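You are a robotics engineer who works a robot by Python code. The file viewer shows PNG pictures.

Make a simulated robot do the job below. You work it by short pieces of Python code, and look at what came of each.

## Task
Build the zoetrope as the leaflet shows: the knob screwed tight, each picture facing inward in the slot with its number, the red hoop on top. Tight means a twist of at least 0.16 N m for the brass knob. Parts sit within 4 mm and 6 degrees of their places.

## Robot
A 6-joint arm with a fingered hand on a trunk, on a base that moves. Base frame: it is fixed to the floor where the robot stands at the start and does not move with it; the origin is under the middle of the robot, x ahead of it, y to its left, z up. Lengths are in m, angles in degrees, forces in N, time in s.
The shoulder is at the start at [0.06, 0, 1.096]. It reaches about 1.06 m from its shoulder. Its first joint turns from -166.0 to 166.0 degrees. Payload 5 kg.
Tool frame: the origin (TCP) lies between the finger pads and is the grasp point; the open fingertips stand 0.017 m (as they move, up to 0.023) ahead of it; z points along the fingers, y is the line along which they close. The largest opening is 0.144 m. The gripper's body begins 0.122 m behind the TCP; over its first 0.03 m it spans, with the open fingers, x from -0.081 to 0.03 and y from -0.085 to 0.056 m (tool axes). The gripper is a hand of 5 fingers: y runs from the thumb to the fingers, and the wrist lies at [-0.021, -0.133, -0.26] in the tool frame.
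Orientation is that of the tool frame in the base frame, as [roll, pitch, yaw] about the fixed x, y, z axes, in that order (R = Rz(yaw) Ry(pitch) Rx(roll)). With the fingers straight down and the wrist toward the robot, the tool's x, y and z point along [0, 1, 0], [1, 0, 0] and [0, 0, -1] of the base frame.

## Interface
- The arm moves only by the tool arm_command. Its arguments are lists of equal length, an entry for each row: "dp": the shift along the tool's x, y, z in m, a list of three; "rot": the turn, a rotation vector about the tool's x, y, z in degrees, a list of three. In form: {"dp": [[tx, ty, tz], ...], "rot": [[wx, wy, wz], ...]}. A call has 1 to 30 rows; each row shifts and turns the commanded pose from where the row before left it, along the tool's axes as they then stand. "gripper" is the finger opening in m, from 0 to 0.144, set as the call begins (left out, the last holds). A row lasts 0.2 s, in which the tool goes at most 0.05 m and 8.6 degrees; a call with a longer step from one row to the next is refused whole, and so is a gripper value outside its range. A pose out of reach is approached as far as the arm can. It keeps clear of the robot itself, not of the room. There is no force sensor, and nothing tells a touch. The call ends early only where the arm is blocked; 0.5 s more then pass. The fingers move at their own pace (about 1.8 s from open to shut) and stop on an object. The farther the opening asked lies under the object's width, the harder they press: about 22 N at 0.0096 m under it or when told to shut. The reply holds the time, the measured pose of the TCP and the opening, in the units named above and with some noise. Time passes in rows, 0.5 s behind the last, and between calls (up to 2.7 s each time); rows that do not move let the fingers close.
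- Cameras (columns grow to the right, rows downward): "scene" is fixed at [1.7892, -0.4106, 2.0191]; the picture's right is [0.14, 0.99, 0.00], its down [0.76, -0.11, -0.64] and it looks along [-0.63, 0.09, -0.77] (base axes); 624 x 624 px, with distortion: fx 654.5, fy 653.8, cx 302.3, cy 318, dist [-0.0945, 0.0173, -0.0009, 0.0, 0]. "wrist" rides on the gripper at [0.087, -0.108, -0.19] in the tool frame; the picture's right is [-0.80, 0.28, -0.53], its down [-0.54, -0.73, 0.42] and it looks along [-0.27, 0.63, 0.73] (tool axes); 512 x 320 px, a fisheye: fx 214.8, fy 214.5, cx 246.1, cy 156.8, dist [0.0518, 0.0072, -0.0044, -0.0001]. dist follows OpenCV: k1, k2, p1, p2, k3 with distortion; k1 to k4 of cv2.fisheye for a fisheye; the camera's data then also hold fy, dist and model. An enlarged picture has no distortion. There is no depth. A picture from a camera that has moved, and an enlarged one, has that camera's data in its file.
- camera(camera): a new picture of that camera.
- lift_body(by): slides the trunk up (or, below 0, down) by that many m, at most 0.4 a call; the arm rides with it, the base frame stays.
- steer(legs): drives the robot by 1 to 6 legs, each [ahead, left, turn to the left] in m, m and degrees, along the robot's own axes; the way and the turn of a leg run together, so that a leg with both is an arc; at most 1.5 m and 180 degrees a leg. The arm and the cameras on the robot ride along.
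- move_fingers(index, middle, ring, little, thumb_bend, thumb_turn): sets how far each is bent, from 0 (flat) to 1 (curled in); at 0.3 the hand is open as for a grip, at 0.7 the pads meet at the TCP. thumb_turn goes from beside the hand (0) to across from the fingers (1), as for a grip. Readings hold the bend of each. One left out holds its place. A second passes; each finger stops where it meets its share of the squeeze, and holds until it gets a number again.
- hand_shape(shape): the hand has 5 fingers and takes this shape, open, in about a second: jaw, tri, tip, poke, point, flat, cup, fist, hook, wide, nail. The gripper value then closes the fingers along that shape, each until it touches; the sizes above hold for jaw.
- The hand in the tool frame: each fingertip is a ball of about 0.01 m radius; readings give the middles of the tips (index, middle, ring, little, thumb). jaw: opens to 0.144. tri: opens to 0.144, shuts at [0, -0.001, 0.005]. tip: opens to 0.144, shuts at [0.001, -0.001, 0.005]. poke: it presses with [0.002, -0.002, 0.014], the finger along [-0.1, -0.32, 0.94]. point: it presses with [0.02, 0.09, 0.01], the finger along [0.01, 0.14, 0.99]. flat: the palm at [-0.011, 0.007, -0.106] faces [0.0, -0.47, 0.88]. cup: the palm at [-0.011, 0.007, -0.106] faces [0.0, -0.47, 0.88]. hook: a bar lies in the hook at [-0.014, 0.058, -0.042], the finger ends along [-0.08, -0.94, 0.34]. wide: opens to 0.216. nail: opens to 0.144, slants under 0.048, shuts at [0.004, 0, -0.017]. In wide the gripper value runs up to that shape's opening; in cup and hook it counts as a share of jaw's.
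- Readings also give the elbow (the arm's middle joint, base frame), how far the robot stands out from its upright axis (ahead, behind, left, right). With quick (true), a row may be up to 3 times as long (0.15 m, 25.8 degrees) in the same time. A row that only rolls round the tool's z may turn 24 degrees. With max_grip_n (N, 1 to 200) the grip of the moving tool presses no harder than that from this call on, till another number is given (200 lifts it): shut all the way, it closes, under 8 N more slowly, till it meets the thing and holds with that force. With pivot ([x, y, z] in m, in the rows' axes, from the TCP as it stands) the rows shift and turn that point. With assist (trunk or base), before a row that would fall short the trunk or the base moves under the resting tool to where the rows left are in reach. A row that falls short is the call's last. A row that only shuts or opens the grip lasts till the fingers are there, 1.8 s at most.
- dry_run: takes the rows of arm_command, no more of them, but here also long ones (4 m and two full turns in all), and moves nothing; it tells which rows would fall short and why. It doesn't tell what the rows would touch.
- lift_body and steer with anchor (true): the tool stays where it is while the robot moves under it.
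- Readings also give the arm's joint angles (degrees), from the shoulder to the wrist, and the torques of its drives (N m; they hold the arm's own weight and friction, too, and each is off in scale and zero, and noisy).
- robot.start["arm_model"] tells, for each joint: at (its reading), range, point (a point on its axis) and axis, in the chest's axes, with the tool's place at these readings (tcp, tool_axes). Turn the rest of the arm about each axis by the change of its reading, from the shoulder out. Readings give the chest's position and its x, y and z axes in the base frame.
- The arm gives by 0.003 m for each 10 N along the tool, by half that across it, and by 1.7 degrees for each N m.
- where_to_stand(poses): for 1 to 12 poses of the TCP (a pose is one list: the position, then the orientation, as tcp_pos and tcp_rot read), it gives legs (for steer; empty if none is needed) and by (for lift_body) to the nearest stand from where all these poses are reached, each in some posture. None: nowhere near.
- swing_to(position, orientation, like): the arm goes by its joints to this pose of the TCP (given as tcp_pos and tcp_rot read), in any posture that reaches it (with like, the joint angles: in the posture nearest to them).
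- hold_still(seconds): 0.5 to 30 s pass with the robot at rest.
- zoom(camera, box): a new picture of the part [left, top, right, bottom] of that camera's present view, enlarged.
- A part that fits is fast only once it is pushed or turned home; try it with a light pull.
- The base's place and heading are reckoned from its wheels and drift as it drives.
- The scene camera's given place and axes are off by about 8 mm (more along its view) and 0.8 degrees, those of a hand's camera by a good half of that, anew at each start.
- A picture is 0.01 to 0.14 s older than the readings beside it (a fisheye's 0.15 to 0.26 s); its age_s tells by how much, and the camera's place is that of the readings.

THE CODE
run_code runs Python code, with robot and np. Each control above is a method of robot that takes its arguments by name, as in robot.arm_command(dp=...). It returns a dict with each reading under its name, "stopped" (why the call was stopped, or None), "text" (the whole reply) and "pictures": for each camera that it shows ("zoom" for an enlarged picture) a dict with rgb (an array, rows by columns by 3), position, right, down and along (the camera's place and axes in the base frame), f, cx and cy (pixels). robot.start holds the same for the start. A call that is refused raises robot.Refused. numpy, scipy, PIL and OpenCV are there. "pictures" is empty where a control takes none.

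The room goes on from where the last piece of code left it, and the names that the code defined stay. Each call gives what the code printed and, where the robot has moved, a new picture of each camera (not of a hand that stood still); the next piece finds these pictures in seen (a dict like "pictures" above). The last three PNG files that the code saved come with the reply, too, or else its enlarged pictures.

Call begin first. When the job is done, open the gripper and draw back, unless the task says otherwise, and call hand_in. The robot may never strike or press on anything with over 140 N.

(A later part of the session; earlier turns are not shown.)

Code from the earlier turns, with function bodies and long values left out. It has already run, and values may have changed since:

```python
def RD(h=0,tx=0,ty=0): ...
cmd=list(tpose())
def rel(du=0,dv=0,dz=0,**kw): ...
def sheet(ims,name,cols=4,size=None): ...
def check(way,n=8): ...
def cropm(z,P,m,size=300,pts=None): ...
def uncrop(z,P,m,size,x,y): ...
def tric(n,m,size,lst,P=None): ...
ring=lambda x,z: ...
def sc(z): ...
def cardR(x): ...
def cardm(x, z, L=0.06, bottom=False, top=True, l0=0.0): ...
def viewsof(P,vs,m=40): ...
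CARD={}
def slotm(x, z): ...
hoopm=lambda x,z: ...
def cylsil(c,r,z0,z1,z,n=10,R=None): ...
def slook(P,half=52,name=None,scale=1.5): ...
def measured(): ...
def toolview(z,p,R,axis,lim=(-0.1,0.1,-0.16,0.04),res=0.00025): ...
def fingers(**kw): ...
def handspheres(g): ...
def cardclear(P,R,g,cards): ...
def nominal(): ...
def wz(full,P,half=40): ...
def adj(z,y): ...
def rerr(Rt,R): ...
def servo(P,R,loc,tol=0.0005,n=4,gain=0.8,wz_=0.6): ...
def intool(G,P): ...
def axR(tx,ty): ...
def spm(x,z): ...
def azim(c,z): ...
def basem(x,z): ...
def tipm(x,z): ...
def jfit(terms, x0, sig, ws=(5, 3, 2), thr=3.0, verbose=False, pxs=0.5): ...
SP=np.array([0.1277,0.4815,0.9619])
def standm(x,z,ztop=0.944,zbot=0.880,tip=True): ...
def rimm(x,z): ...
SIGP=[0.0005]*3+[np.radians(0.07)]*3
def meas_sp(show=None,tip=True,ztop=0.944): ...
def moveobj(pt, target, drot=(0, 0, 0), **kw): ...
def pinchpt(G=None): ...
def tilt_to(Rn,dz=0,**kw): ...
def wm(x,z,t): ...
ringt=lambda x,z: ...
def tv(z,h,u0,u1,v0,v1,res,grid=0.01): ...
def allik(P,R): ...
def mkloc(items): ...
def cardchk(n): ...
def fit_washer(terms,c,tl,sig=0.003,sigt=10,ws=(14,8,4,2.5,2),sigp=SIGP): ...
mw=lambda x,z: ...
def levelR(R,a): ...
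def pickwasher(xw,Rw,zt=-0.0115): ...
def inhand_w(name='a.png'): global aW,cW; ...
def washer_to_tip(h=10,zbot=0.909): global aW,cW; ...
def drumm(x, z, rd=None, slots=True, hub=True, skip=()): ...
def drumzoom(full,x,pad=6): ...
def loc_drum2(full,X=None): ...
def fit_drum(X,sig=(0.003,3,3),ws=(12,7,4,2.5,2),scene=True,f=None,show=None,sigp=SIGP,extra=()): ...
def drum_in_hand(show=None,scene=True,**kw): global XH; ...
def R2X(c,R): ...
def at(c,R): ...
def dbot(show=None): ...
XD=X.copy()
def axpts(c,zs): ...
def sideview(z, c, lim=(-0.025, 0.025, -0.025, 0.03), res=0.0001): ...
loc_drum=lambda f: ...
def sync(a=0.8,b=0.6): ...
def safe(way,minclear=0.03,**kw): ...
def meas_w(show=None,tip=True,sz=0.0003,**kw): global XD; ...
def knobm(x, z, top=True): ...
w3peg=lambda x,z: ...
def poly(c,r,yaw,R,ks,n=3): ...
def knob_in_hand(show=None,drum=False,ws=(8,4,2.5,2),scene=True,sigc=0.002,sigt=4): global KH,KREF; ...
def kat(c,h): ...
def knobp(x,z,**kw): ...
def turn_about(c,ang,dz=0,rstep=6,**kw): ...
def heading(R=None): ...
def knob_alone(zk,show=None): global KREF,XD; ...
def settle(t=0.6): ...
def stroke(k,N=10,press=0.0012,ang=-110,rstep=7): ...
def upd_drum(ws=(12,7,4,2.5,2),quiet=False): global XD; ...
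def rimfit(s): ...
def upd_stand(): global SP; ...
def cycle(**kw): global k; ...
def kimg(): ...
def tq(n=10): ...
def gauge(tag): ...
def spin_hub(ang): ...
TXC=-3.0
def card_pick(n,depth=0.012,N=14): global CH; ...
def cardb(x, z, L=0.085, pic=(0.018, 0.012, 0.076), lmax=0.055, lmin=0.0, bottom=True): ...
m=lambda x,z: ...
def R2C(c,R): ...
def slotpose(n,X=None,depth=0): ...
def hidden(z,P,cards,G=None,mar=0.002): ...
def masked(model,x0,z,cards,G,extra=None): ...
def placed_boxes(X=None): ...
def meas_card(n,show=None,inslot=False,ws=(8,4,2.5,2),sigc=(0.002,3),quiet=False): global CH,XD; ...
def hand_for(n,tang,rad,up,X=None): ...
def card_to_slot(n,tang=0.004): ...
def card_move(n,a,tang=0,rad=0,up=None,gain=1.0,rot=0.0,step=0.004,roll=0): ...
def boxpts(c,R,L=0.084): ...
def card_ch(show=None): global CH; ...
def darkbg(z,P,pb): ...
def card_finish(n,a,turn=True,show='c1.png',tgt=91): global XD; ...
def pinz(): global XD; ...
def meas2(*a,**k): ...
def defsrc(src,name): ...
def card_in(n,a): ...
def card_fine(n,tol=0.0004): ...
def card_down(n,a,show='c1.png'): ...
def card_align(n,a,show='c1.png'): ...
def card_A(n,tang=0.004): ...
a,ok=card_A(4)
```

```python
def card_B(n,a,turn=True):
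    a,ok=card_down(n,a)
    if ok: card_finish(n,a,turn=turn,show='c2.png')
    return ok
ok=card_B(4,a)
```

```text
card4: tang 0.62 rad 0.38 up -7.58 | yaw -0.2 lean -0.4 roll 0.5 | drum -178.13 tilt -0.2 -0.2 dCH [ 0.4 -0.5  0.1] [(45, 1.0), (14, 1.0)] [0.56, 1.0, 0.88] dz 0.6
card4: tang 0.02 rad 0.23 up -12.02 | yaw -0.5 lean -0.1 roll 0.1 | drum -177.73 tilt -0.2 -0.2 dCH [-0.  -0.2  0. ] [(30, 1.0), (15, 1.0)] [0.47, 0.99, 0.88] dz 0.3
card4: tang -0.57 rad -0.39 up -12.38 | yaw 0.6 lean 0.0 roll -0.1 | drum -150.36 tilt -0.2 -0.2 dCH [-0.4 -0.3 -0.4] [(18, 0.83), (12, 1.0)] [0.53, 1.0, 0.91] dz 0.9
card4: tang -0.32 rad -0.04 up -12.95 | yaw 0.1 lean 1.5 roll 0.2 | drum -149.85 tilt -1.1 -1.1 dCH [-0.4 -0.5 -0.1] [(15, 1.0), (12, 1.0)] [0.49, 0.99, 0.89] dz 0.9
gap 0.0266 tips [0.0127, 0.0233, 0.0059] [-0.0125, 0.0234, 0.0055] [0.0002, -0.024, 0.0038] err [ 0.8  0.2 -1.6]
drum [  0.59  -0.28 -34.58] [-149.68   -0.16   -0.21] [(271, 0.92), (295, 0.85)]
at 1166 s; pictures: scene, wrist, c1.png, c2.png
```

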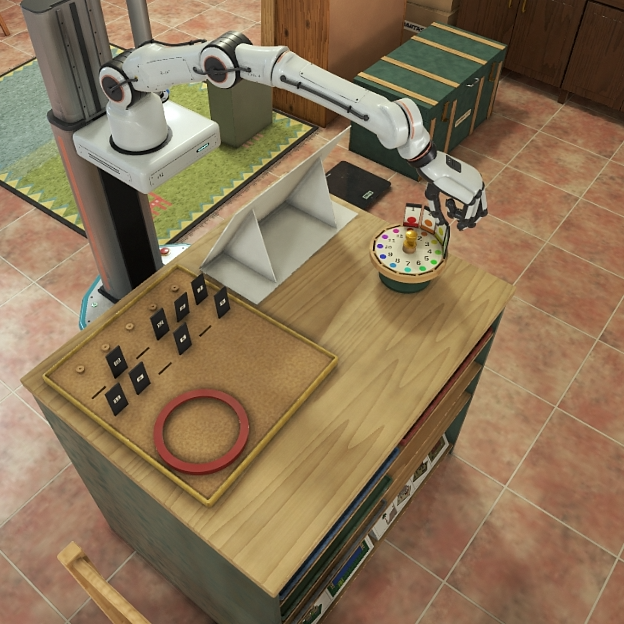

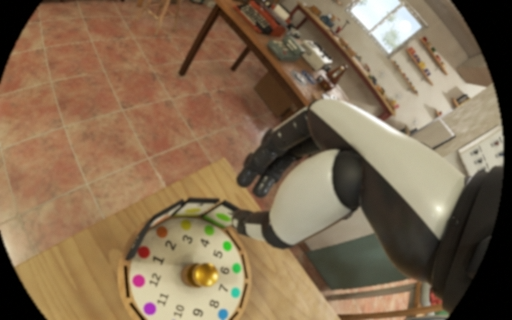

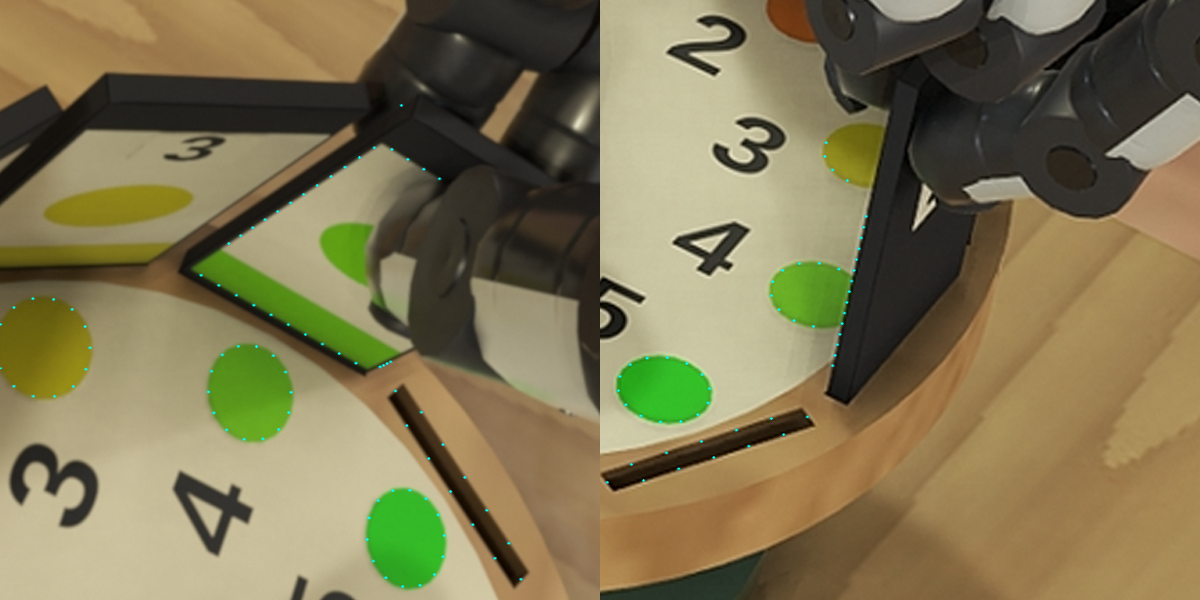

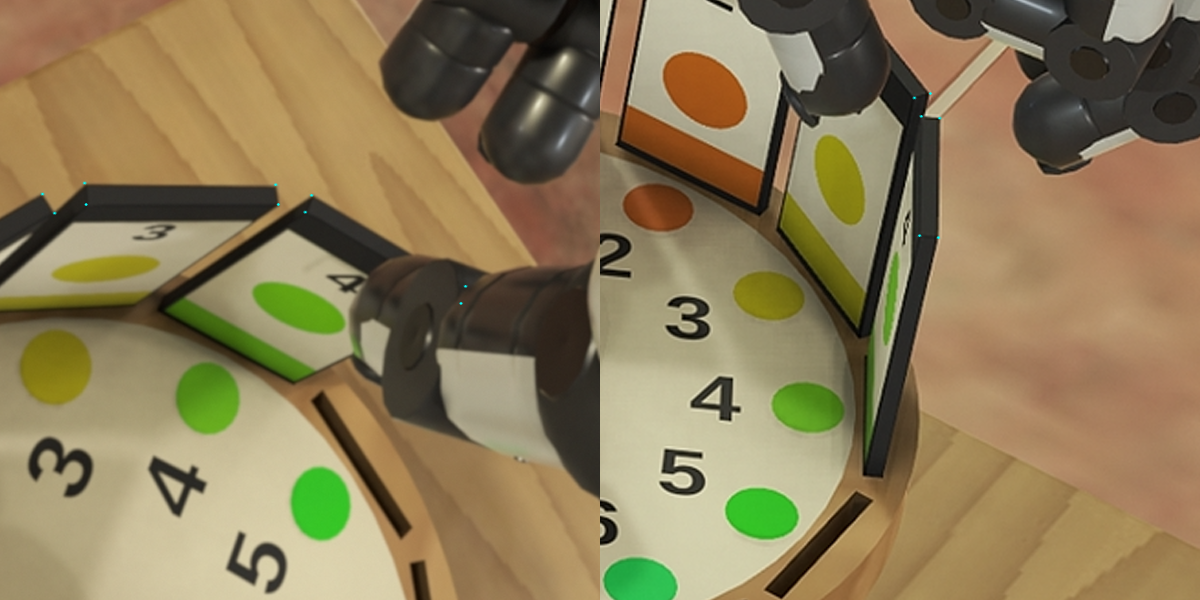

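```python
def upd_drum(quiet=False,wrist=True,ws=(12,7,4,2.5,2)):
    global XD
    pinz(); settle(0.5); f=nominal(); G0=f['tp']; s=slook(XD[:3]+[0,0,0.02],56); V=[s]
    if wrist: V=[drumzoom(f,XD),s]
    md=lambda x,v:drumm(x[6:12],v); x0=np.r_[np.zeros(6),XD]; pb=placed_boxes()
    x,q=jfit([(v,masked(md,x0,v,pb,G0)) for v in V],x0,(list(SIGP) if wrist else [0]*6)+[0.0008]*2+[0.0001,2,0.6,0.6],ws=ws,thr=5)
    XD=x[6:].copy()
    if not quiet: print('drum',((XD[:3]-SP)*1000).round(2),XD[3:].round(2),q)
    return adj(V[0],x[:6])['tp'] if wrist else None
upd_drum()
a,ok=card_A(5)
if ok: card_B(5,a)
```

```text
drum [  0.42  -0.39 -34.67] [-149.69   -0.11   -0.09] [(238, 1.0), (257, 0.95)]
  servo e [-1.22 -1.06 -0.74] [-0.07 -0.24 -0.08]
  servo e [-1.11  0.04 -0.88] [-0.14 -0.23 -0.07]
  servo e [ 0.33  1.84 -2.02] [-0.12 -0.24  0.04]
  servo e [ 0.1   0.12 -0.03] [-0.1  -0.29  0.04]
gap 0.0002 tips [0.0125, 0.0066, 0.0061] [-0.0126, 0.0088, 0.0048] [0.0001, -0.012, 0.0042] err [ 0.8 -0.7  1.2]
gap 0.0002 [[0.0117, 0.0058, 0.0054], [-0.0125, 0.0099, 0.0054], [-0.036, -0.007, -0.093], [-0.0529, -0.0079, -0.0991], [0.0001, -0.012, 0.0042]] err (array([ 0.0015, -0.0014,  0.0017]), array([ 0.0999,  0.0041, -0.1   ]))
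CH [-0.7 -4.8 75.6] [ 8.9  0.8 -0.3] [(61, 1.0), (36, 1.0)]
card5: tang 3.05 rad -0.46 up 27.73 | yaw 1.1 lean 0.2 roll 0.0 | drum -149.61 tilt -0.2 -0.1 dCH [ 0.7 -0.4  0.8] [(61, 1.0), (25, 1.0)] [0.68, 0.99, 0.91] dz 1.3
card5: tang 0.91 rad -0.10 up 16.50 | yaw -0.3 lean -0.4 roll 0.2 | drum -149.58 tilt -0.2 -0.2 dCH [-0.1 -0.1  0.1] [(51, 1.0), (27, 1.0)] [0.62, 0.99, 0.9] dz 0.8
card5: tang 1.05 rad -0.25 up 10.49 | yaw 0.3 lean -0.1 roll -0.1 | drum -149.54 tilt -0.2 -0.2 dCH [0. 0. 0.] [(37, 1.0), (17, 1.0)] [0.48, 0.99, 0.9] dz 0.3
card5: tang -0.11 rad -1.02 up 5.60 | yaw 1.4 lean -0.5 roll 0.7 | drum -149.60 tilt -0.2 -0.1 dCH [ 0.  -0.1 -0. ] [(34, 1.0), (16, 1.0)] [0.56, 0.98, 0.89] dz 0.2
card5: tang -0.87 rad -1.78 up 4.26 | yaw 0.1 lean -0.4 roll 0.5 | drum -149.58 tilt -0.2 -0.1 dCH [-0.3 -0.1 -0.2] [(32, 1.0), (16, 1.0)] [0.58, 0.98, 0.91] dz -0.3
card5: tang -0.38 rad 1.43 up 3.78 | yaw 0.0 lean -0.4 roll 0.5 | drum -149.58 tilt -0.2 -0.1 dCH [-0.  0.  0.] [(32, 1.0), (15, 1.0)] [0.52, 0.98, 0.91] dz -0.5
card5: tang -0.11 rad -0.14 up 2.18 | yaw 0.0 lean -0.4 roll 0.4 | drum -149.56 tilt -0.1 -0.1 dCH [-0.   0.1  0.1] [(32, 1.0), (15, 1.0)] [0.54, 0.98, 0.88] dz -0.6
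card5: tang 0.29 rad 0.25 up -3.07 | yaw 0.0 lean -0.3 roll 0.5 | drum -149.49 tilt -0.2 -0.2 dCH [-0.   0.   0.1] [(31, 1.0), (15, 1.0)] [0.56, 0.97, 0.91] dz -0.4
entered True
card5: tang 0.69 rad 0.31 up -7.75 | yaw -0.1 lean -0.7 roll 0.2 | drum -149.67 tilt -0.2 -0.1 dCH [-0.1 -0.7  0.2] [(31, 1.0), (14, 1.0)] [0.54, 0.99, 0.92] dz -0.9
card5: tang 0.41 rad 0.08 up -13.21 | yaw 0.1 lean 0.3 roll 0.2 | drum -149.64 tilt -0.4 -0.2 dCH [0.1 0.  0.1] [(18, 1.0), (15, 1.0)] [0.48, 1.0, 0.97] dz 0.2
card5: tang 0.44 rad 0.14 up -12.16 | yaw 0.1 lean 0.4 roll -0.0 | drum -119.28 tilt -0.2 -0.2 dCH [-0.1  0.2  0.2] [(28, 1.0), (12, 1.0)] [0.5, 1.0, 0.84] dz -1.1
card5: tang 0.07 rad 0.96 up -12.76 | yaw -0.3 lean 1.0 roll 0.4 | drum -119.11 tilt -1.0 -1.1 dCH [-0.2 -0.9 -0.4] [(18, 0.67), (16, 1.0)] [0.45, 1.0, 0.86] dz -0.7
gap 0.0251 tips [0.0136, 0.0224, 0.0052] [-0.0122, 0.0231, 0.0045] [0.0003, -0.0244, 0.0043] err [1.3 0.4 1.1]
drum [  0.41  -0.24 -34.66] [-119.06   -0.16   -0.1 ] [(201, 0.99), (245, 0.96)]
at 1221 s; pictures: scene, wrist, c1.png, c2.png
```

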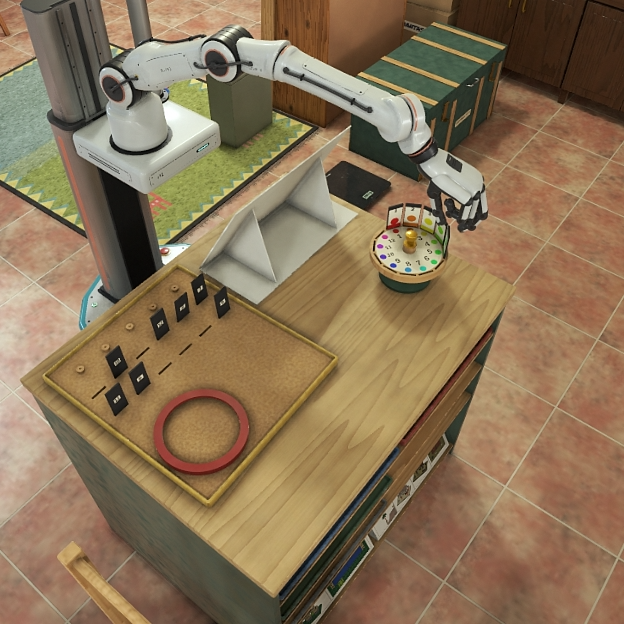

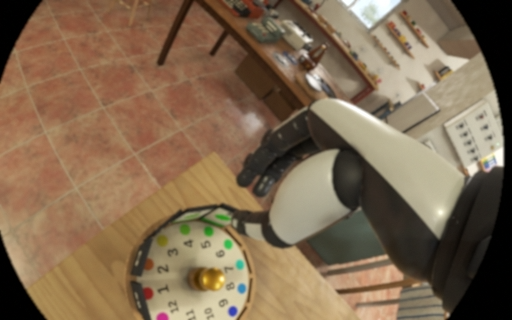

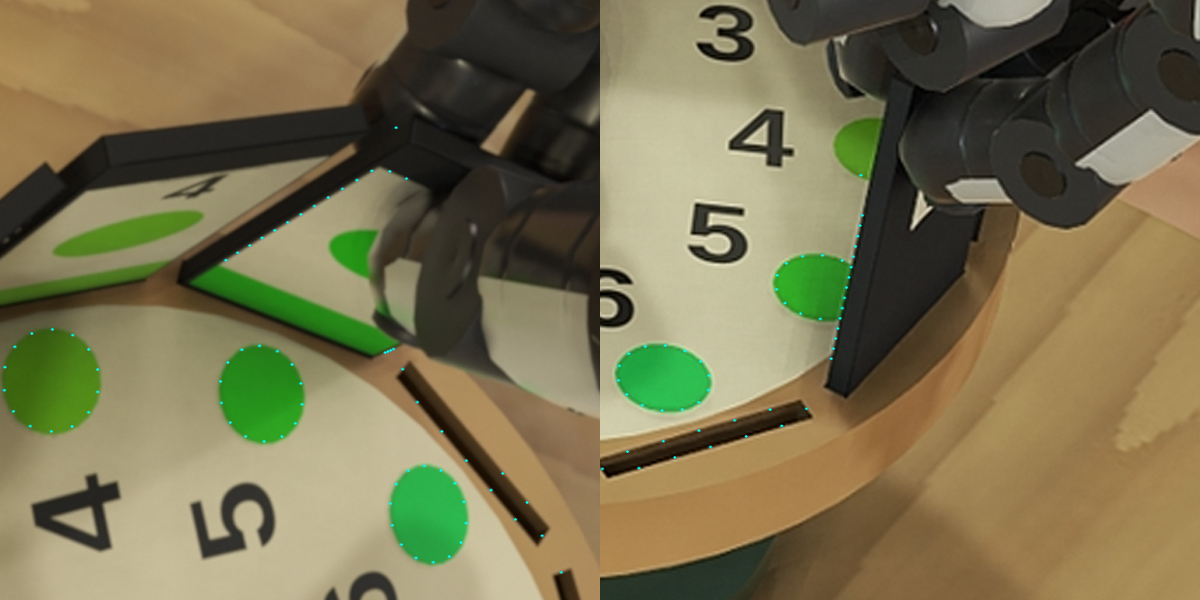

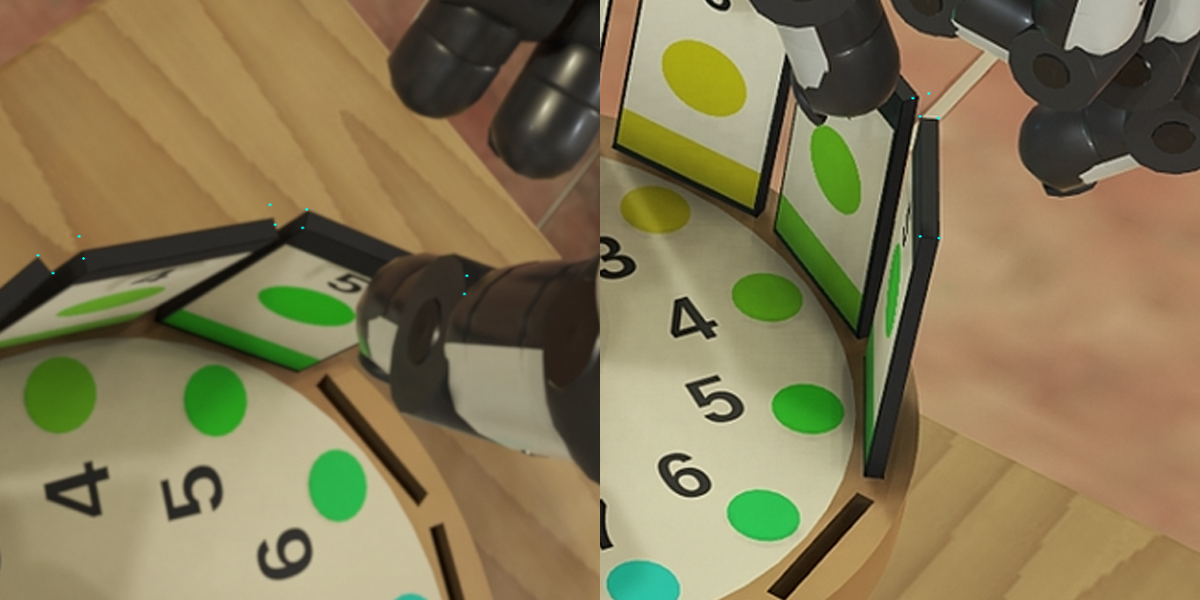

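```python
a,ok=card_A(6)
if ok: card_B(6,a)
```

```text
servo e [-2.04 -3.04 -0.52] [-0.51  0.02  0.08]
  servo e [-0.78 -0.66 -1.25] [-0.45  0.02  0.02]
  servo e [-0.36  0.66 -0.44] [-0.53  0.02  0.04]
  servo e [ 0.    0.6  -0.75] [-0.52  0.03  0.04]
  servo e [ 0.6  -0.52 -0.45] [-0.55  0.03  0.07]
gap 0.0001 tips [0.013, 0.008, 0.0048] [-0.0127, 0.0086, 0.0059] [0.0003, -0.0111, 0.0044] err [2.2 1.7 1.3]
gap 0.0001 [[0.013, 0.008, 0.0048], [-0.0129, 0.01, 0.0042], [-0.0356, -0.0059, -0.0929], [-0.0523, -0.008, -0.0999], [0.0003, -0.0111, 0.0044]] err (array([0.0029, 0.0005, 0.0015]), array([ 0.0041, -0.0999, -0.1   ]))
CH [-1.6 -3.6 76.3] [ 6.   1.1 -0.8] [(61, 1.0), (37, 1.0)]
card6: tang 4.61 rad -4.77 up 29.93 | yaw 2.2 lean -3.0 roll -0.1 | drum -118.98 tilt -0.2 -0.1 dCH [-0.6 -3.6 -0.3] [(62, 1.0), (25, 1.0)] [0.67, 0.99, 0.93] dz -0.1
card6: tang -0.05 rad 0.77 up 14.46 | yaw 0.2 lean -0.3 roll 0.1 | drum -119.00 tilt -0.2 -0.1 dCH [0.  0.1 0.1] [(50, 1.0), (18, 1.0)] [0.59, 0.98, 0.87] dz 1.3
card6: tang 0.33 rad -1.47 up 10.06 | yaw 0.2 lean -0.3 roll 0.5 | drum -118.96 tilt -0.2 -0.2 dCH [ 0.1 -0.  -0. ] [(47, 1.0), (18, 1.0)] [0.56, 0.98, 0.87] dz 1.3
card6: tang 0.66 rad 1.64 up 6.84 | yaw -0.2 lean 0.5 roll -0.0 | drum -118.96 tilt -0.2 -0.2 dCH [-0.   0.1  0.1] [(35, 0.97), (15, 1.0)] [0.56, 0.98, 0.87] dz 0.7
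card6: tang 0.40 rad 1.03 up 3.34 | yaw -0.2 lean 0.4 roll -0.0 | drum -118.96 tilt -0.2 -0.1 dCH [-0.  0.  0.] [(34, 1.0), (15, 1.0)] [0.52, 0.99, 0.87] dz 0.7
card6: tang 0.81 rad 0.28 up 3.52 | yaw -0.2 lean 0.4 roll -0.1 | drum -118.97 tilt -0.1 -0.1 dCH [0.  0.1 0. ] [(34, 0.97), (16, 1.0)] [0.56, 0.98, 0.85] dz 0.3
card6: tang 0.52 rad 0.75 up 2.34 | yaw -0.2 lean 0.4 roll 0.0 | drum -118.96 tilt -0.2 -0.1 dCH [-0.  0. -0.] [(32, 0.97), (15, 1.0)] [0.56, 0.98, 0.85] dz 0.7
card6: tang 0.26 rad -0.10 up 2.79 | yaw -0.3 lean 0.4 roll -0.0 | drum -118.98 tilt -0.2 -0.1 dCH [ 0. -0. -0.] [(32, 1.0), (15, 1.0)] [0.6, 0.98, 0.81] dz 1.5
card6: tang 0.11 rad -1.89 up 0.77 | yaw -1.0 lean 1.1 roll -0.0 | drum -118.70 tilt -1.6 -0.5 dCH [ 0.  -0.2  0.1] [(32, 1.0), (16, 1.0)] [0.59, 0.98, 0.85] dz -0.8
entered False
at 1268 s; pictures: scene, wrist, c1.png
```

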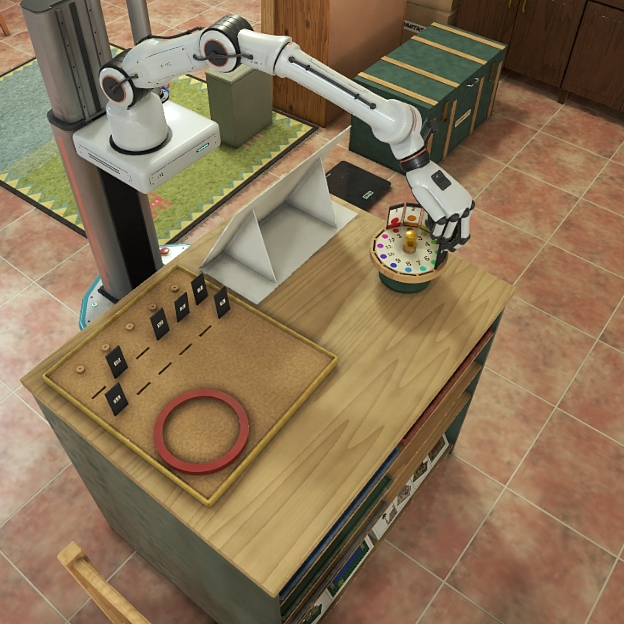

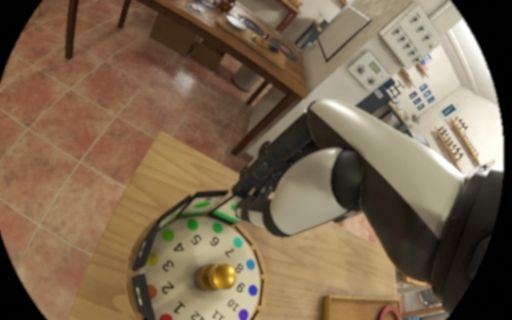

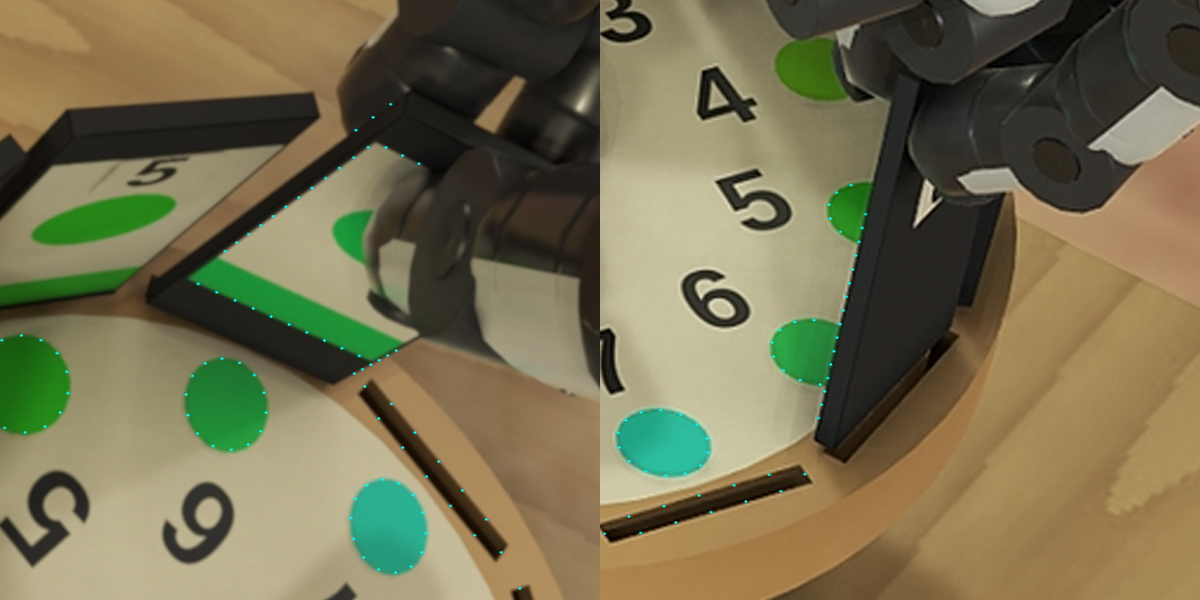

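```python
def card_enter(n,a,tries=4):
    for t in range(tries):
        for i in range(8):
            if abs(a[0])<0.0004 and abs(a[1])<0.0004 and 0.0006<a[2]<0.003: break
            card_move(n,a,up=0.0016 if i%2 else 0.0024,gain=0.7,step=0.002,rot=0.3); C,a,G=meas2(n,quiet=True); C,a,G=meas2(n)
        card_move(n,a,up=-0.0018,gain=0.3,step=0.0012); C,a,G=meas2(n,show='c1.png',inslot=True)
        if a[2]<-0.0009 and np.hypot(XD[4]+0.2,XD[5]+0.1)<0.35 and abs(a[1])<0.0009: return a,True
        print('not in, retry')
        card_move(n,a,up=0.004,gain=0.0,step=0.002); C,a,G=meas2(n,quiet=True); C,a,G=meas2(n)
    return a,False
rel(dz=0.007,step=0.002); XD[4:]=[-0.2,-0.1]
C,a,G=meas2(6,quiet=True); C,a,G=meas2(6)
a,ok=card_enter(6,a); print(ok)
```

```text
at [0.1257 0.5661 1.0077] err mm [ 3.6  0.9 -0.5] deg [-0.1  -0.14  0.11] gap 0.0001
card6: tang 1.69 rad -2.57 up 5.33 | yaw -1.4 lean -0.8 roll -1.3 | drum -118.32 tilt -0.3 -0.3 dCH [-0.8 -0.3 -0.4] [(36, 1.0), (17, 1.0)] [0.55, 0.97, 0.87] dz 0.4
card6: tang 0.67 rad -1.07 up 2.02 | yaw -1.4 lean -1.0 roll -0.8 | drum -118.35 tilt -0.2 -0.2 dCH [ 0. -0. -0.] [(33, 1.0), (16, 1.0)] [0.55, 0.98, 0.84] dz 0.9
card6: tang -0.62 rad -0.54 up 0.72 | yaw -1.0 lean -1.0 roll -0.2 | drum -118.25 tilt -0.2 -0.1 dCH [ 0.1  0.  -0. ] [(30, 1.0), (15, 1.0)] [0.53, 0.99, 0.89] dz 1.7
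card6: tang 0.35 rad -0.24 up 2.65 | yaw -0.4 lean -0.4 roll -0.3 | drum -118.23 tilt -0.2 -0.2 dCH [-0.  0.  0.] [(32, 1.0), (16, 1.0)] [0.54, 0.98, 0.87] dz 1.4
card6: tang 0.04 rad -0.06 up -1.89 | yaw -0.7 lean -0.1 roll -0.3 | drum -117.86 tilt -0.2 -0.2 dCH [-0.1  0.4  0. ] [(31, 1.0), (16, 1.0)] [0.6, 0.99, 0.9] dz 1.2
True
at 1277 s; pictures: scene, wrist, c1.png
```

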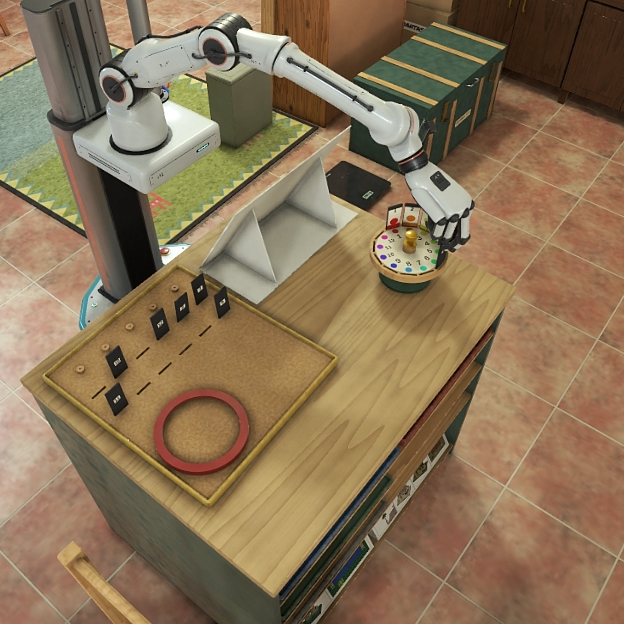

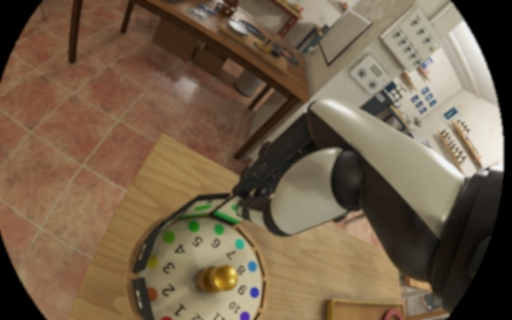

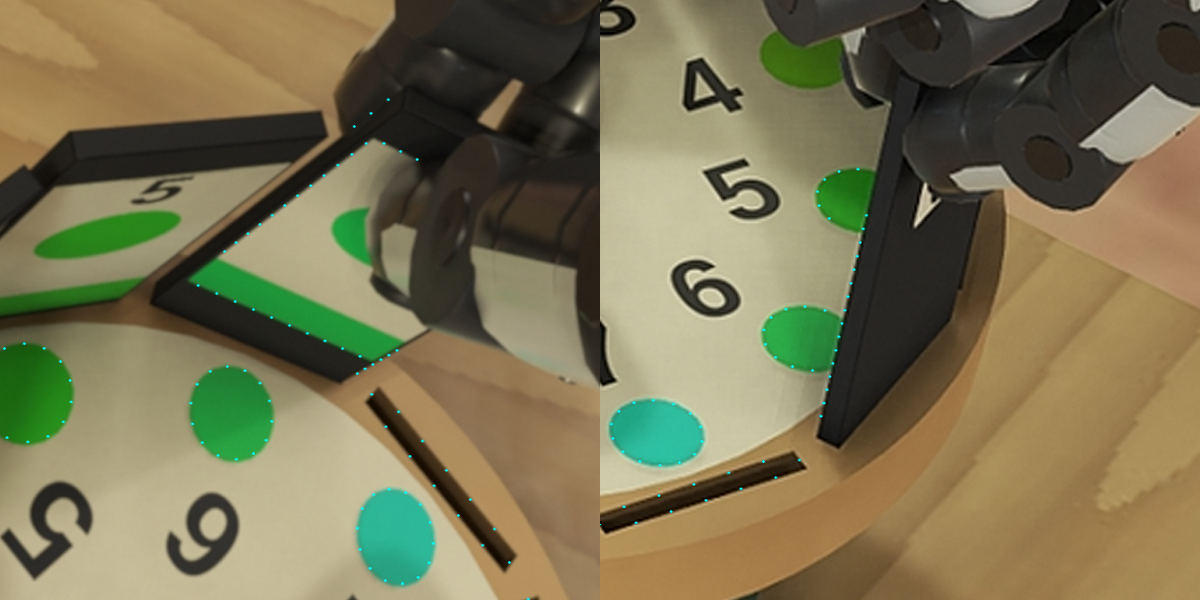

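```python
def card_down(n,a,show='c1.png'):
    for up in (-0.005,-0.009,-0.0122):
        card_move(n,a,up=up,gain=0.4,step=0.0012,rot=0.5 if up>-0.01 else 0); C,a,G=meas2(n,inslot=True,show=show)
        if abs(a[2]-up)>0.0018 or np.hypot(XD[4]+0.2,XD[5]+0.1)>0.8: print('CHECK'); return a,False
    return a,True
def card_A(n,tang=0.004):
    card_pick(n); card_ch()
    card_to_slot(n,tang)
    C,a,G=meas2(n,free=True); C,a,G=meas2(n,free=True,quiet=True)
    card_move(n,a,up=0.016,rot=1,tang=0.0003); C,a,G=meas2(n,free=True)
    for up in (0.010,0.006,0.003):
        card_move(n,a,up=up,gain=0.7,rot=0.5,step=0.002); C,a,G=meas2(n,quiet=True); C,a,G=meas2(n)
    a,ok=card_enter(n,a)
    print('entered',ok); return a,ok
card_B(6,a)
```

```text
card6: tang 0.59 rad 0.22 up -4.65 | yaw -0.5 lean -0.5 roll -0.3 | drum -118.19 tilt -0.2 -0.2 dCH [-0.1 -0.1  0.1] [(31, 1.0), (15, 1.0)] [0.53, 0.98, 0.85] dz 1.0
card6: tang 0.13 rad -0.15 up -10.18 | yaw -0.1 lean 0.1 roll 0.0 | drum -118.03 tilt -0.2 -0.2 dCH [-0.1  0.2 -0.1] [(31, 1.0), (15, 1.0)] [0.52, 1.0, 0.87] dz 2.3
card6: tang 0.19 rad 0.17 up -11.77 | yaw -0.1 lean -0.0 roll -0.0 | drum -117.99 tilt -0.2 -0.1 dCH [-0.1  0.1  0. ] [(28, 1.0), (15, 1.0)] [0.52, 0.99, 0.89] dz 1.8
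card6: tang -0.71 rad -0.99 up -12.64 | yaw 0.4 lean 0.3 roll 0.5 | drum -89.55 tilt -0.1 -0.2 dCH [0.2 0.4 0.3] [(28, 1.0), (8, 1.0)] [0.52, 0.99, 0.86] dz 2.2
card6: tang -0.35 rad -0.61 up -13.41 | yaw 0.3 lean 0.7 roll 0.6 | drum -89.54 tilt -0.5 -0.5 dCH [ 0.5  0.5 -0. ] [(31, 0.97), (9, 1.0)] [0.47, 0.98, 0.87] dz 2.2
gap 0.0245 tips [0.0124, 0.023, 0.0066] [-0.0121, 0.0231, 0.005] [-0.0002, -0.0239, 0.0047] err [ 2.7  0.6 -2.3]
drum [  0.24  -0.07 -34.69] [-89.57  -0.15  -0.11] [(190, 0.98), (232, 0.96)]
at 1290 s; pictures: scene, wrist, c1.png, c2.png
```

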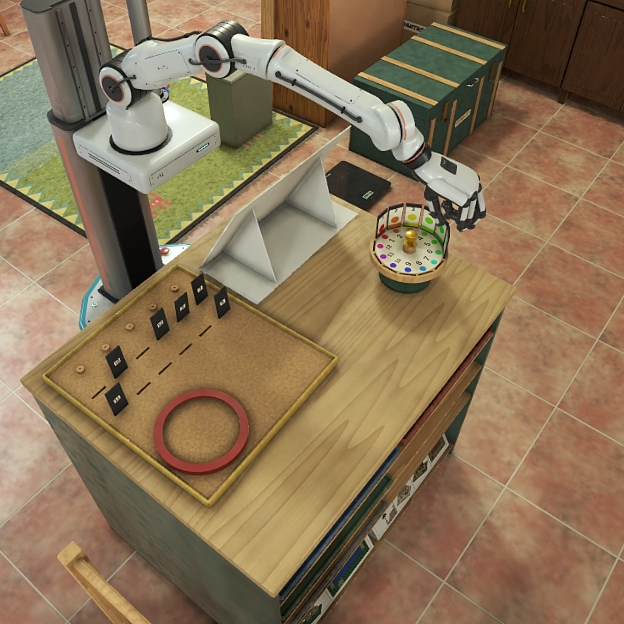

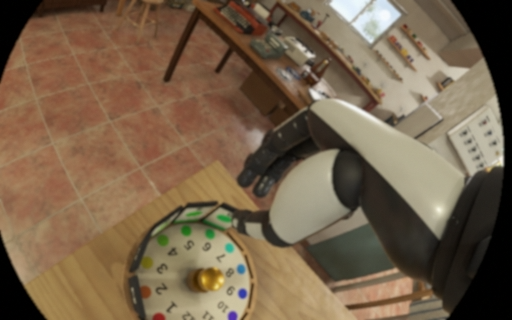

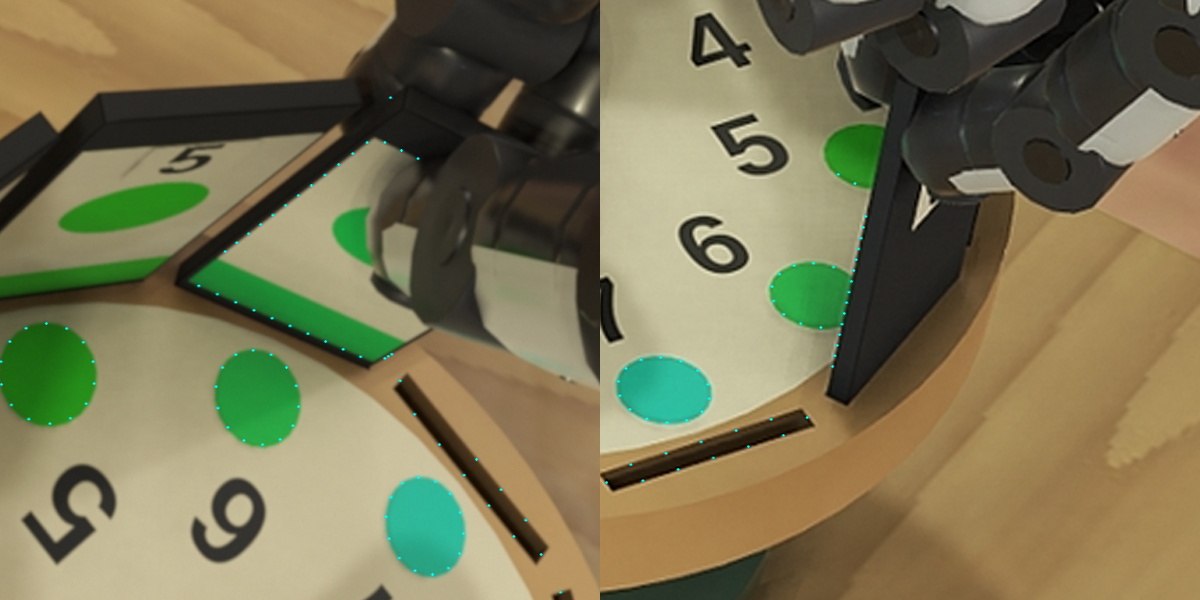

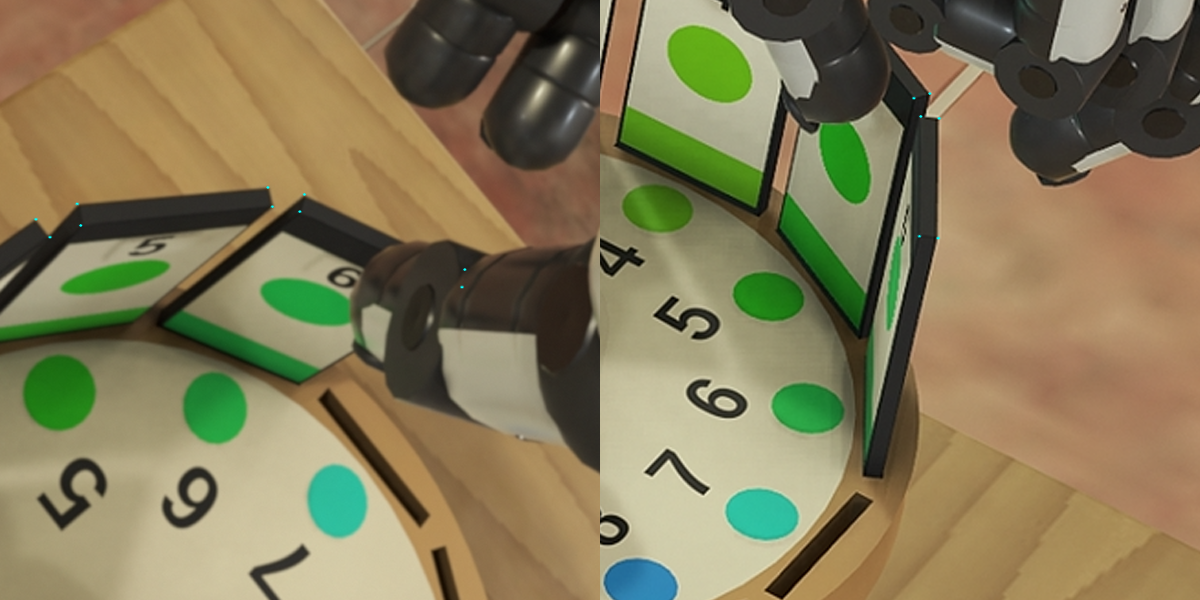

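```python
def pickway(n):
    x=CARD[n]; foot=x[:3]+cardR(x)@[0,0,-0.077]; R=RD(2.4,TXC,0)
    c=np.array([foot[0],foot[1]-0.0004,x[2]-0.012]); Pg=c-R@[0,-0.0003,0.0046]; p=cmd[0]
    way=[([p[0],p[1],1.08],None),([0.40,0.50,1.08],RD(5)),([0.62,0.42,1.07],RD(2)),([max(Pg[0],0.60),Pg[1]+0.03,1.04],R),(Pg+[0,0,0.07],R),(Pg,R),(Pg+[0,0,0.046],R),([Pg[0],Pg[1],1.045],R),([0.62,0.30,1.06],R)]
    return way
for n in (7,8,9): 
    w=pickway(n); print(n,[check(w[:i])['clear'] for i in range(3,10)],check(w))
```

```text
7 [np.float64(0.151), np.float64(0.115), np.float64(0.031), np.float64(0.031), np.float64(0.031), np.float64(0.031), np.float64(0.031)] {'clear': np.float64(0.031), 'ikerr': np.float64(0.0), 'j5': 31, 'q': array([ 40.,  28.,  88.,  30.,  47., -82.])}
8 [np.float64(0.151), np.float64(0.115), np.float64(0.097), np.float64(0.097), np.float64(0.097), np.float64(0.097), np.float64(0.097)] {'clear': np.float64(0.097), 'ikerr': np.float64(0.0), 'j5': 36, 'q': array([ 40.,  28.,  88.,  30.,  47., -82.])}
9 [np.float64(0.151), np.float64(0.118), np.float64(0.029), np.float64(0.028), np.float64(0.028), np.float64(0.028), np.float64(0.028)] {'clear': np.float64(0.028), 'ikerr': np.float64(0.0), 'j5': 28, 'q': array([ 40.,  28.,  88.,  30.,  47., -82.])}
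at 1290 s; pictures: none, as the robot has not moved
```

```python
safe.__defaults__=(0.025,)
def card_A2(n,tang=0.004):
    card_to_slot(n,tang)
    C,a,G=meas2(n,free=True); C,a,G=meas2(n,free=True,quiet=True)
    card_move(n,a,up=0.016,rot=1,tang=0.0003); C,a,G=meas2(n,free=True)
    for up in (0.010,0.006,0.003):
        card_move(n,a,up=up,gain=0.7,rot=0.5,step=0.002); C,a,G=meas2(n,quiet=True); C,a,G=meas2(n)
    a,ok=card_enter(n,a)
    print('entered',ok); return a,ok
card_pick(7); card_ch('c1.png')
```

```text
servo e [ 2.21  2.38 -0.15] [-0.24  0.13  0.06]
  servo e [-0.31 -2.6  -1.72] [-0.18  0.02  0.05]
  servo e [ 2.08 -1.76 -1.34] [-0.21  0.07  0.17]
  servo e [ 0.33  0.13 -0.16] [-0.26  0.1   0.23]
gap 0.0 tips [0.0124, 0.0108, 0.0061] [-0.0122, 0.0113, 0.0051] [-0.0002, -0.0105, 0.0039] err [-4.8 -1.6  1.4]
gap 0.0 [[0.0124, 0.0108, 0.0061], [-0.0122, 0.0113, 0.0051], [-0.0361, -0.0072, -0.0926], [-0.0527, -0.0081, -0.0996], [-0.0002, -0.0105, 0.0039]] err (array([-0.0042, -0.0005,  0.0013]), array([-0.1042,  0.0956,  0.1001]))
CH [-0.7 -3.1 75.8] [ 3.3 -0.1 -0.5] [(62, 1.0), (40, 1.0)]
at 1310 s; pictures: scene, wrist, c1.png
```

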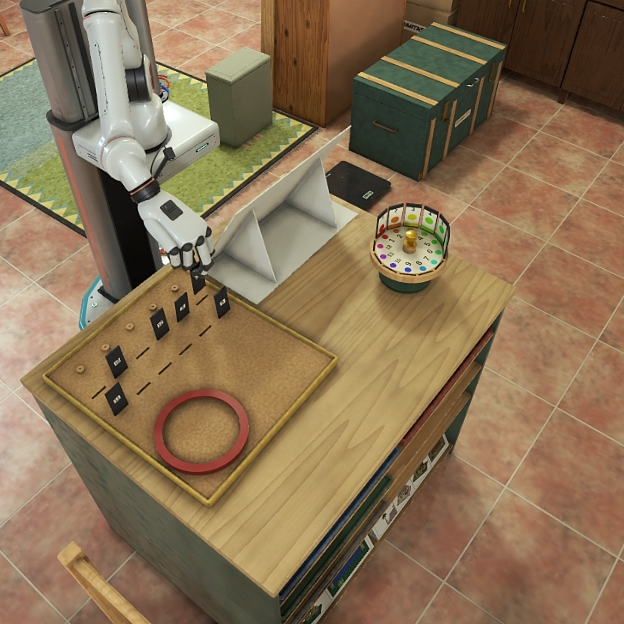

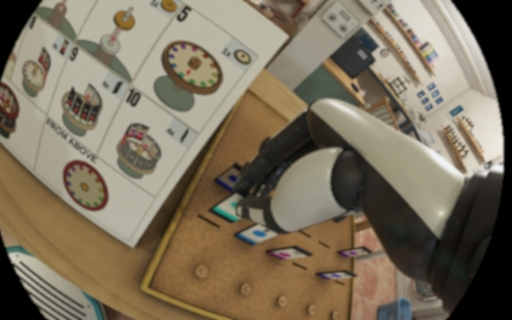

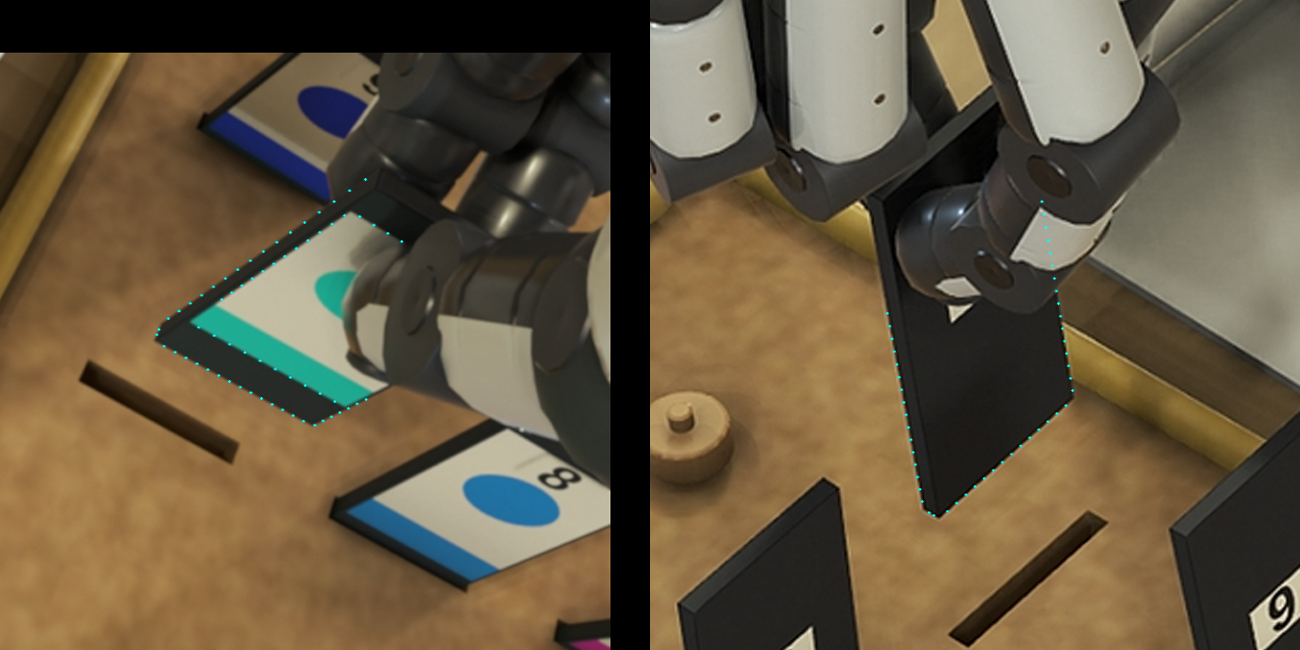

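```python
z1=robot.zoom(camera='wrist',box=[0,50,110,160])['pictures']['zoom']['rgb']; z2=robot.zoom(camera='wrist',box=[40,110,170,240])['pictures']['zoom']['rgb']
sheet([z1,z2],'leaf.png',2)
a,ok=card_A2(7)
if ok: card_B(7,a)
```

```text
card7: tang 6.97 rad -1.75 up 30.94 | yaw -0.6 lean -0.5 roll -0.8 | drum -89.52 tilt -0.2 -0.1 dCH [-1.3 -0.8 -0.3] [(62, 1.0), (26, 1.0)] [0.62, 0.99, 0.85] dz 0.6
card7: tang -1.58 rad 1.09 up 16.15 | yaw 3.3 lean 1.1 roll 1.5 | drum -89.51 tilt -0.2 -0.2 dCH [ 2.7  0.3 -0.5] [(62, 1.0), (16, 1.0)] [0.62, 0.97, 0.81] dz 0.9
card7: tang -0.63 rad 0.00 up 9.99 | yaw 0.9 lean 0.2 roll 0.7 | drum -89.42 tilt -0.3 -0.2 dCH [-0.2  0.1  0.2] [(35, 1.0), (17, 0.94)] [0.59, 0.98, 0.85] dz 1.0
card7: tang 1.47 rad 1.16 up 5.54 | yaw 0.4 lean 0.4 roll 0.2 | drum -89.45 tilt -0.2 -0.2 dCH [-0.   0.1  0.2] [(46, 1.0), (15, 1.0)] [0.52, 0.98, 0.87] dz 0.9
card7: tang 0.75 rad -0.58 up 3.32 | yaw 0.3 lean -0.1 roll -0.2 | drum -89.45 tilt -0.2 -0.2 dCH [-0.  0.  0.] [(36, 1.0), (16, 1.0)] [0.54, 0.98, 0.88] dz 0.4
card7: tang 0.59 rad -0.01 up 1.92 | yaw 0.2 lean -0.2 roll -0.2 | drum -89.44 tilt -0.2 -0.2 dCH [-0.   0.   0.1] [(33, 1.0), (15, 1.0)] [0.56, 0.97, 0.85] dz 0.8
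card7: tang 0.07 rad -0.58 up 1.61 | yaw 0.2 lean -0.2 roll -0.2 | drum -89.46 tilt -0.2 -0.1 dCH [-0.   0.   0.1] [(31, 1.0), (15, 1.0)] [0.53, 0.98, 0.86] dz 0.7
card7: tang -0.70 rad 0.45 up 2.54 | yaw -0.3 lean 0.2 roll 0.2 | drum -89.46 tilt -0.2 -0.2 dCH [-0. -0. -0.] [(33, 1.0), (15, 1.0)] [0.55, 0.97, 0.83] dz 0.5
card7: tang -0.23 rad 0.15 up 1.00 | yaw -0.3 lean 0.2 roll 0.1 | drum -89.45 tilt -0.2 -0.1 dCH [-0.  0.  0.] [(32, 1.0), (15, 1.0)] [0.54, 0.96, 0.89] dz 0.9
card7: tang 0.07 rad 0.14 up -1.37 | yaw -0.9 lean -0.6 roll 0.2 | drum -88.95 tilt -0.2 -0.2 dCH [-0.2 -0.8  0.1] [(32, 1.0), (15, 1.0)] [0.48, 0.96, 0.83] dz 0.3
entered True
card7: tang 0.20 rad 0.35 up -5.05 | yaw -0.3 lean 0.3 roll 0.4 | drum -88.69 tilt -0.2 -0.2 dCH [ 0.2  0.3 -0. ] [(30, 1.0), (15, 1.0)] [0.51, 0.96, 0.84] dz 0.7
card7: tang 0.28 rad 0.18 up -9.44 | yaw -0.6 lean 0.4 roll 0.4 | drum -88.38 tilt -0.1 -0.2 dCH [ 0.3  0.5 -0. ] [(29, 1.0), (16, 1.0)] [0.53, 0.97, 0.84] dz 0.8
card7: tang 0.27 rad 0.21 up -12.09 | yaw -0.6 lean 0.6 roll 0.5 | drum -88.49 tilt -0.2 -0.2 dCH [0.3 0.4 0.1] [(28, 1.0), (16, 1.0)] [0.55, 0.96, 0.86] dz 0.8
card7: tang 0.20 rad 0.08 up -11.27 | yaw -0.6 lean 0.5 roll 0.2 | drum -59.09 tilt -0.1 -0.1 dCH [ 0.6  0.5 -0.1] [(30, 1.0), (11, 1.0)] [0.49, 0.96, 0.92] dz -0.3
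card7: tang -0.02 rad -0.03 up -13.54 | yaw -0.3 lean 1.5 roll 0.2 | drum -59.03 tilt -1.2 -0.7 dCH [0.4 0.4 0.2] [(16, 1.0), (10, 1.0)] [0.51, 0.98, 0.93] dz 0.4
gap 0.0274 tips [0.0134, 0.0218, 0.0054] [-0.0121, 0.0222, 0.0052] [0.0001, -0.0238, 0.0036] err [0.6 0.3 0.1]
drum [  0.18  -0.44 -34.64] [-59.07  -0.13  -0.12] [(208, 0.96), (220, 0.95)]
at 1349 s; pictures: scene, wrist, leaf.png, c1.png, c2.png
```

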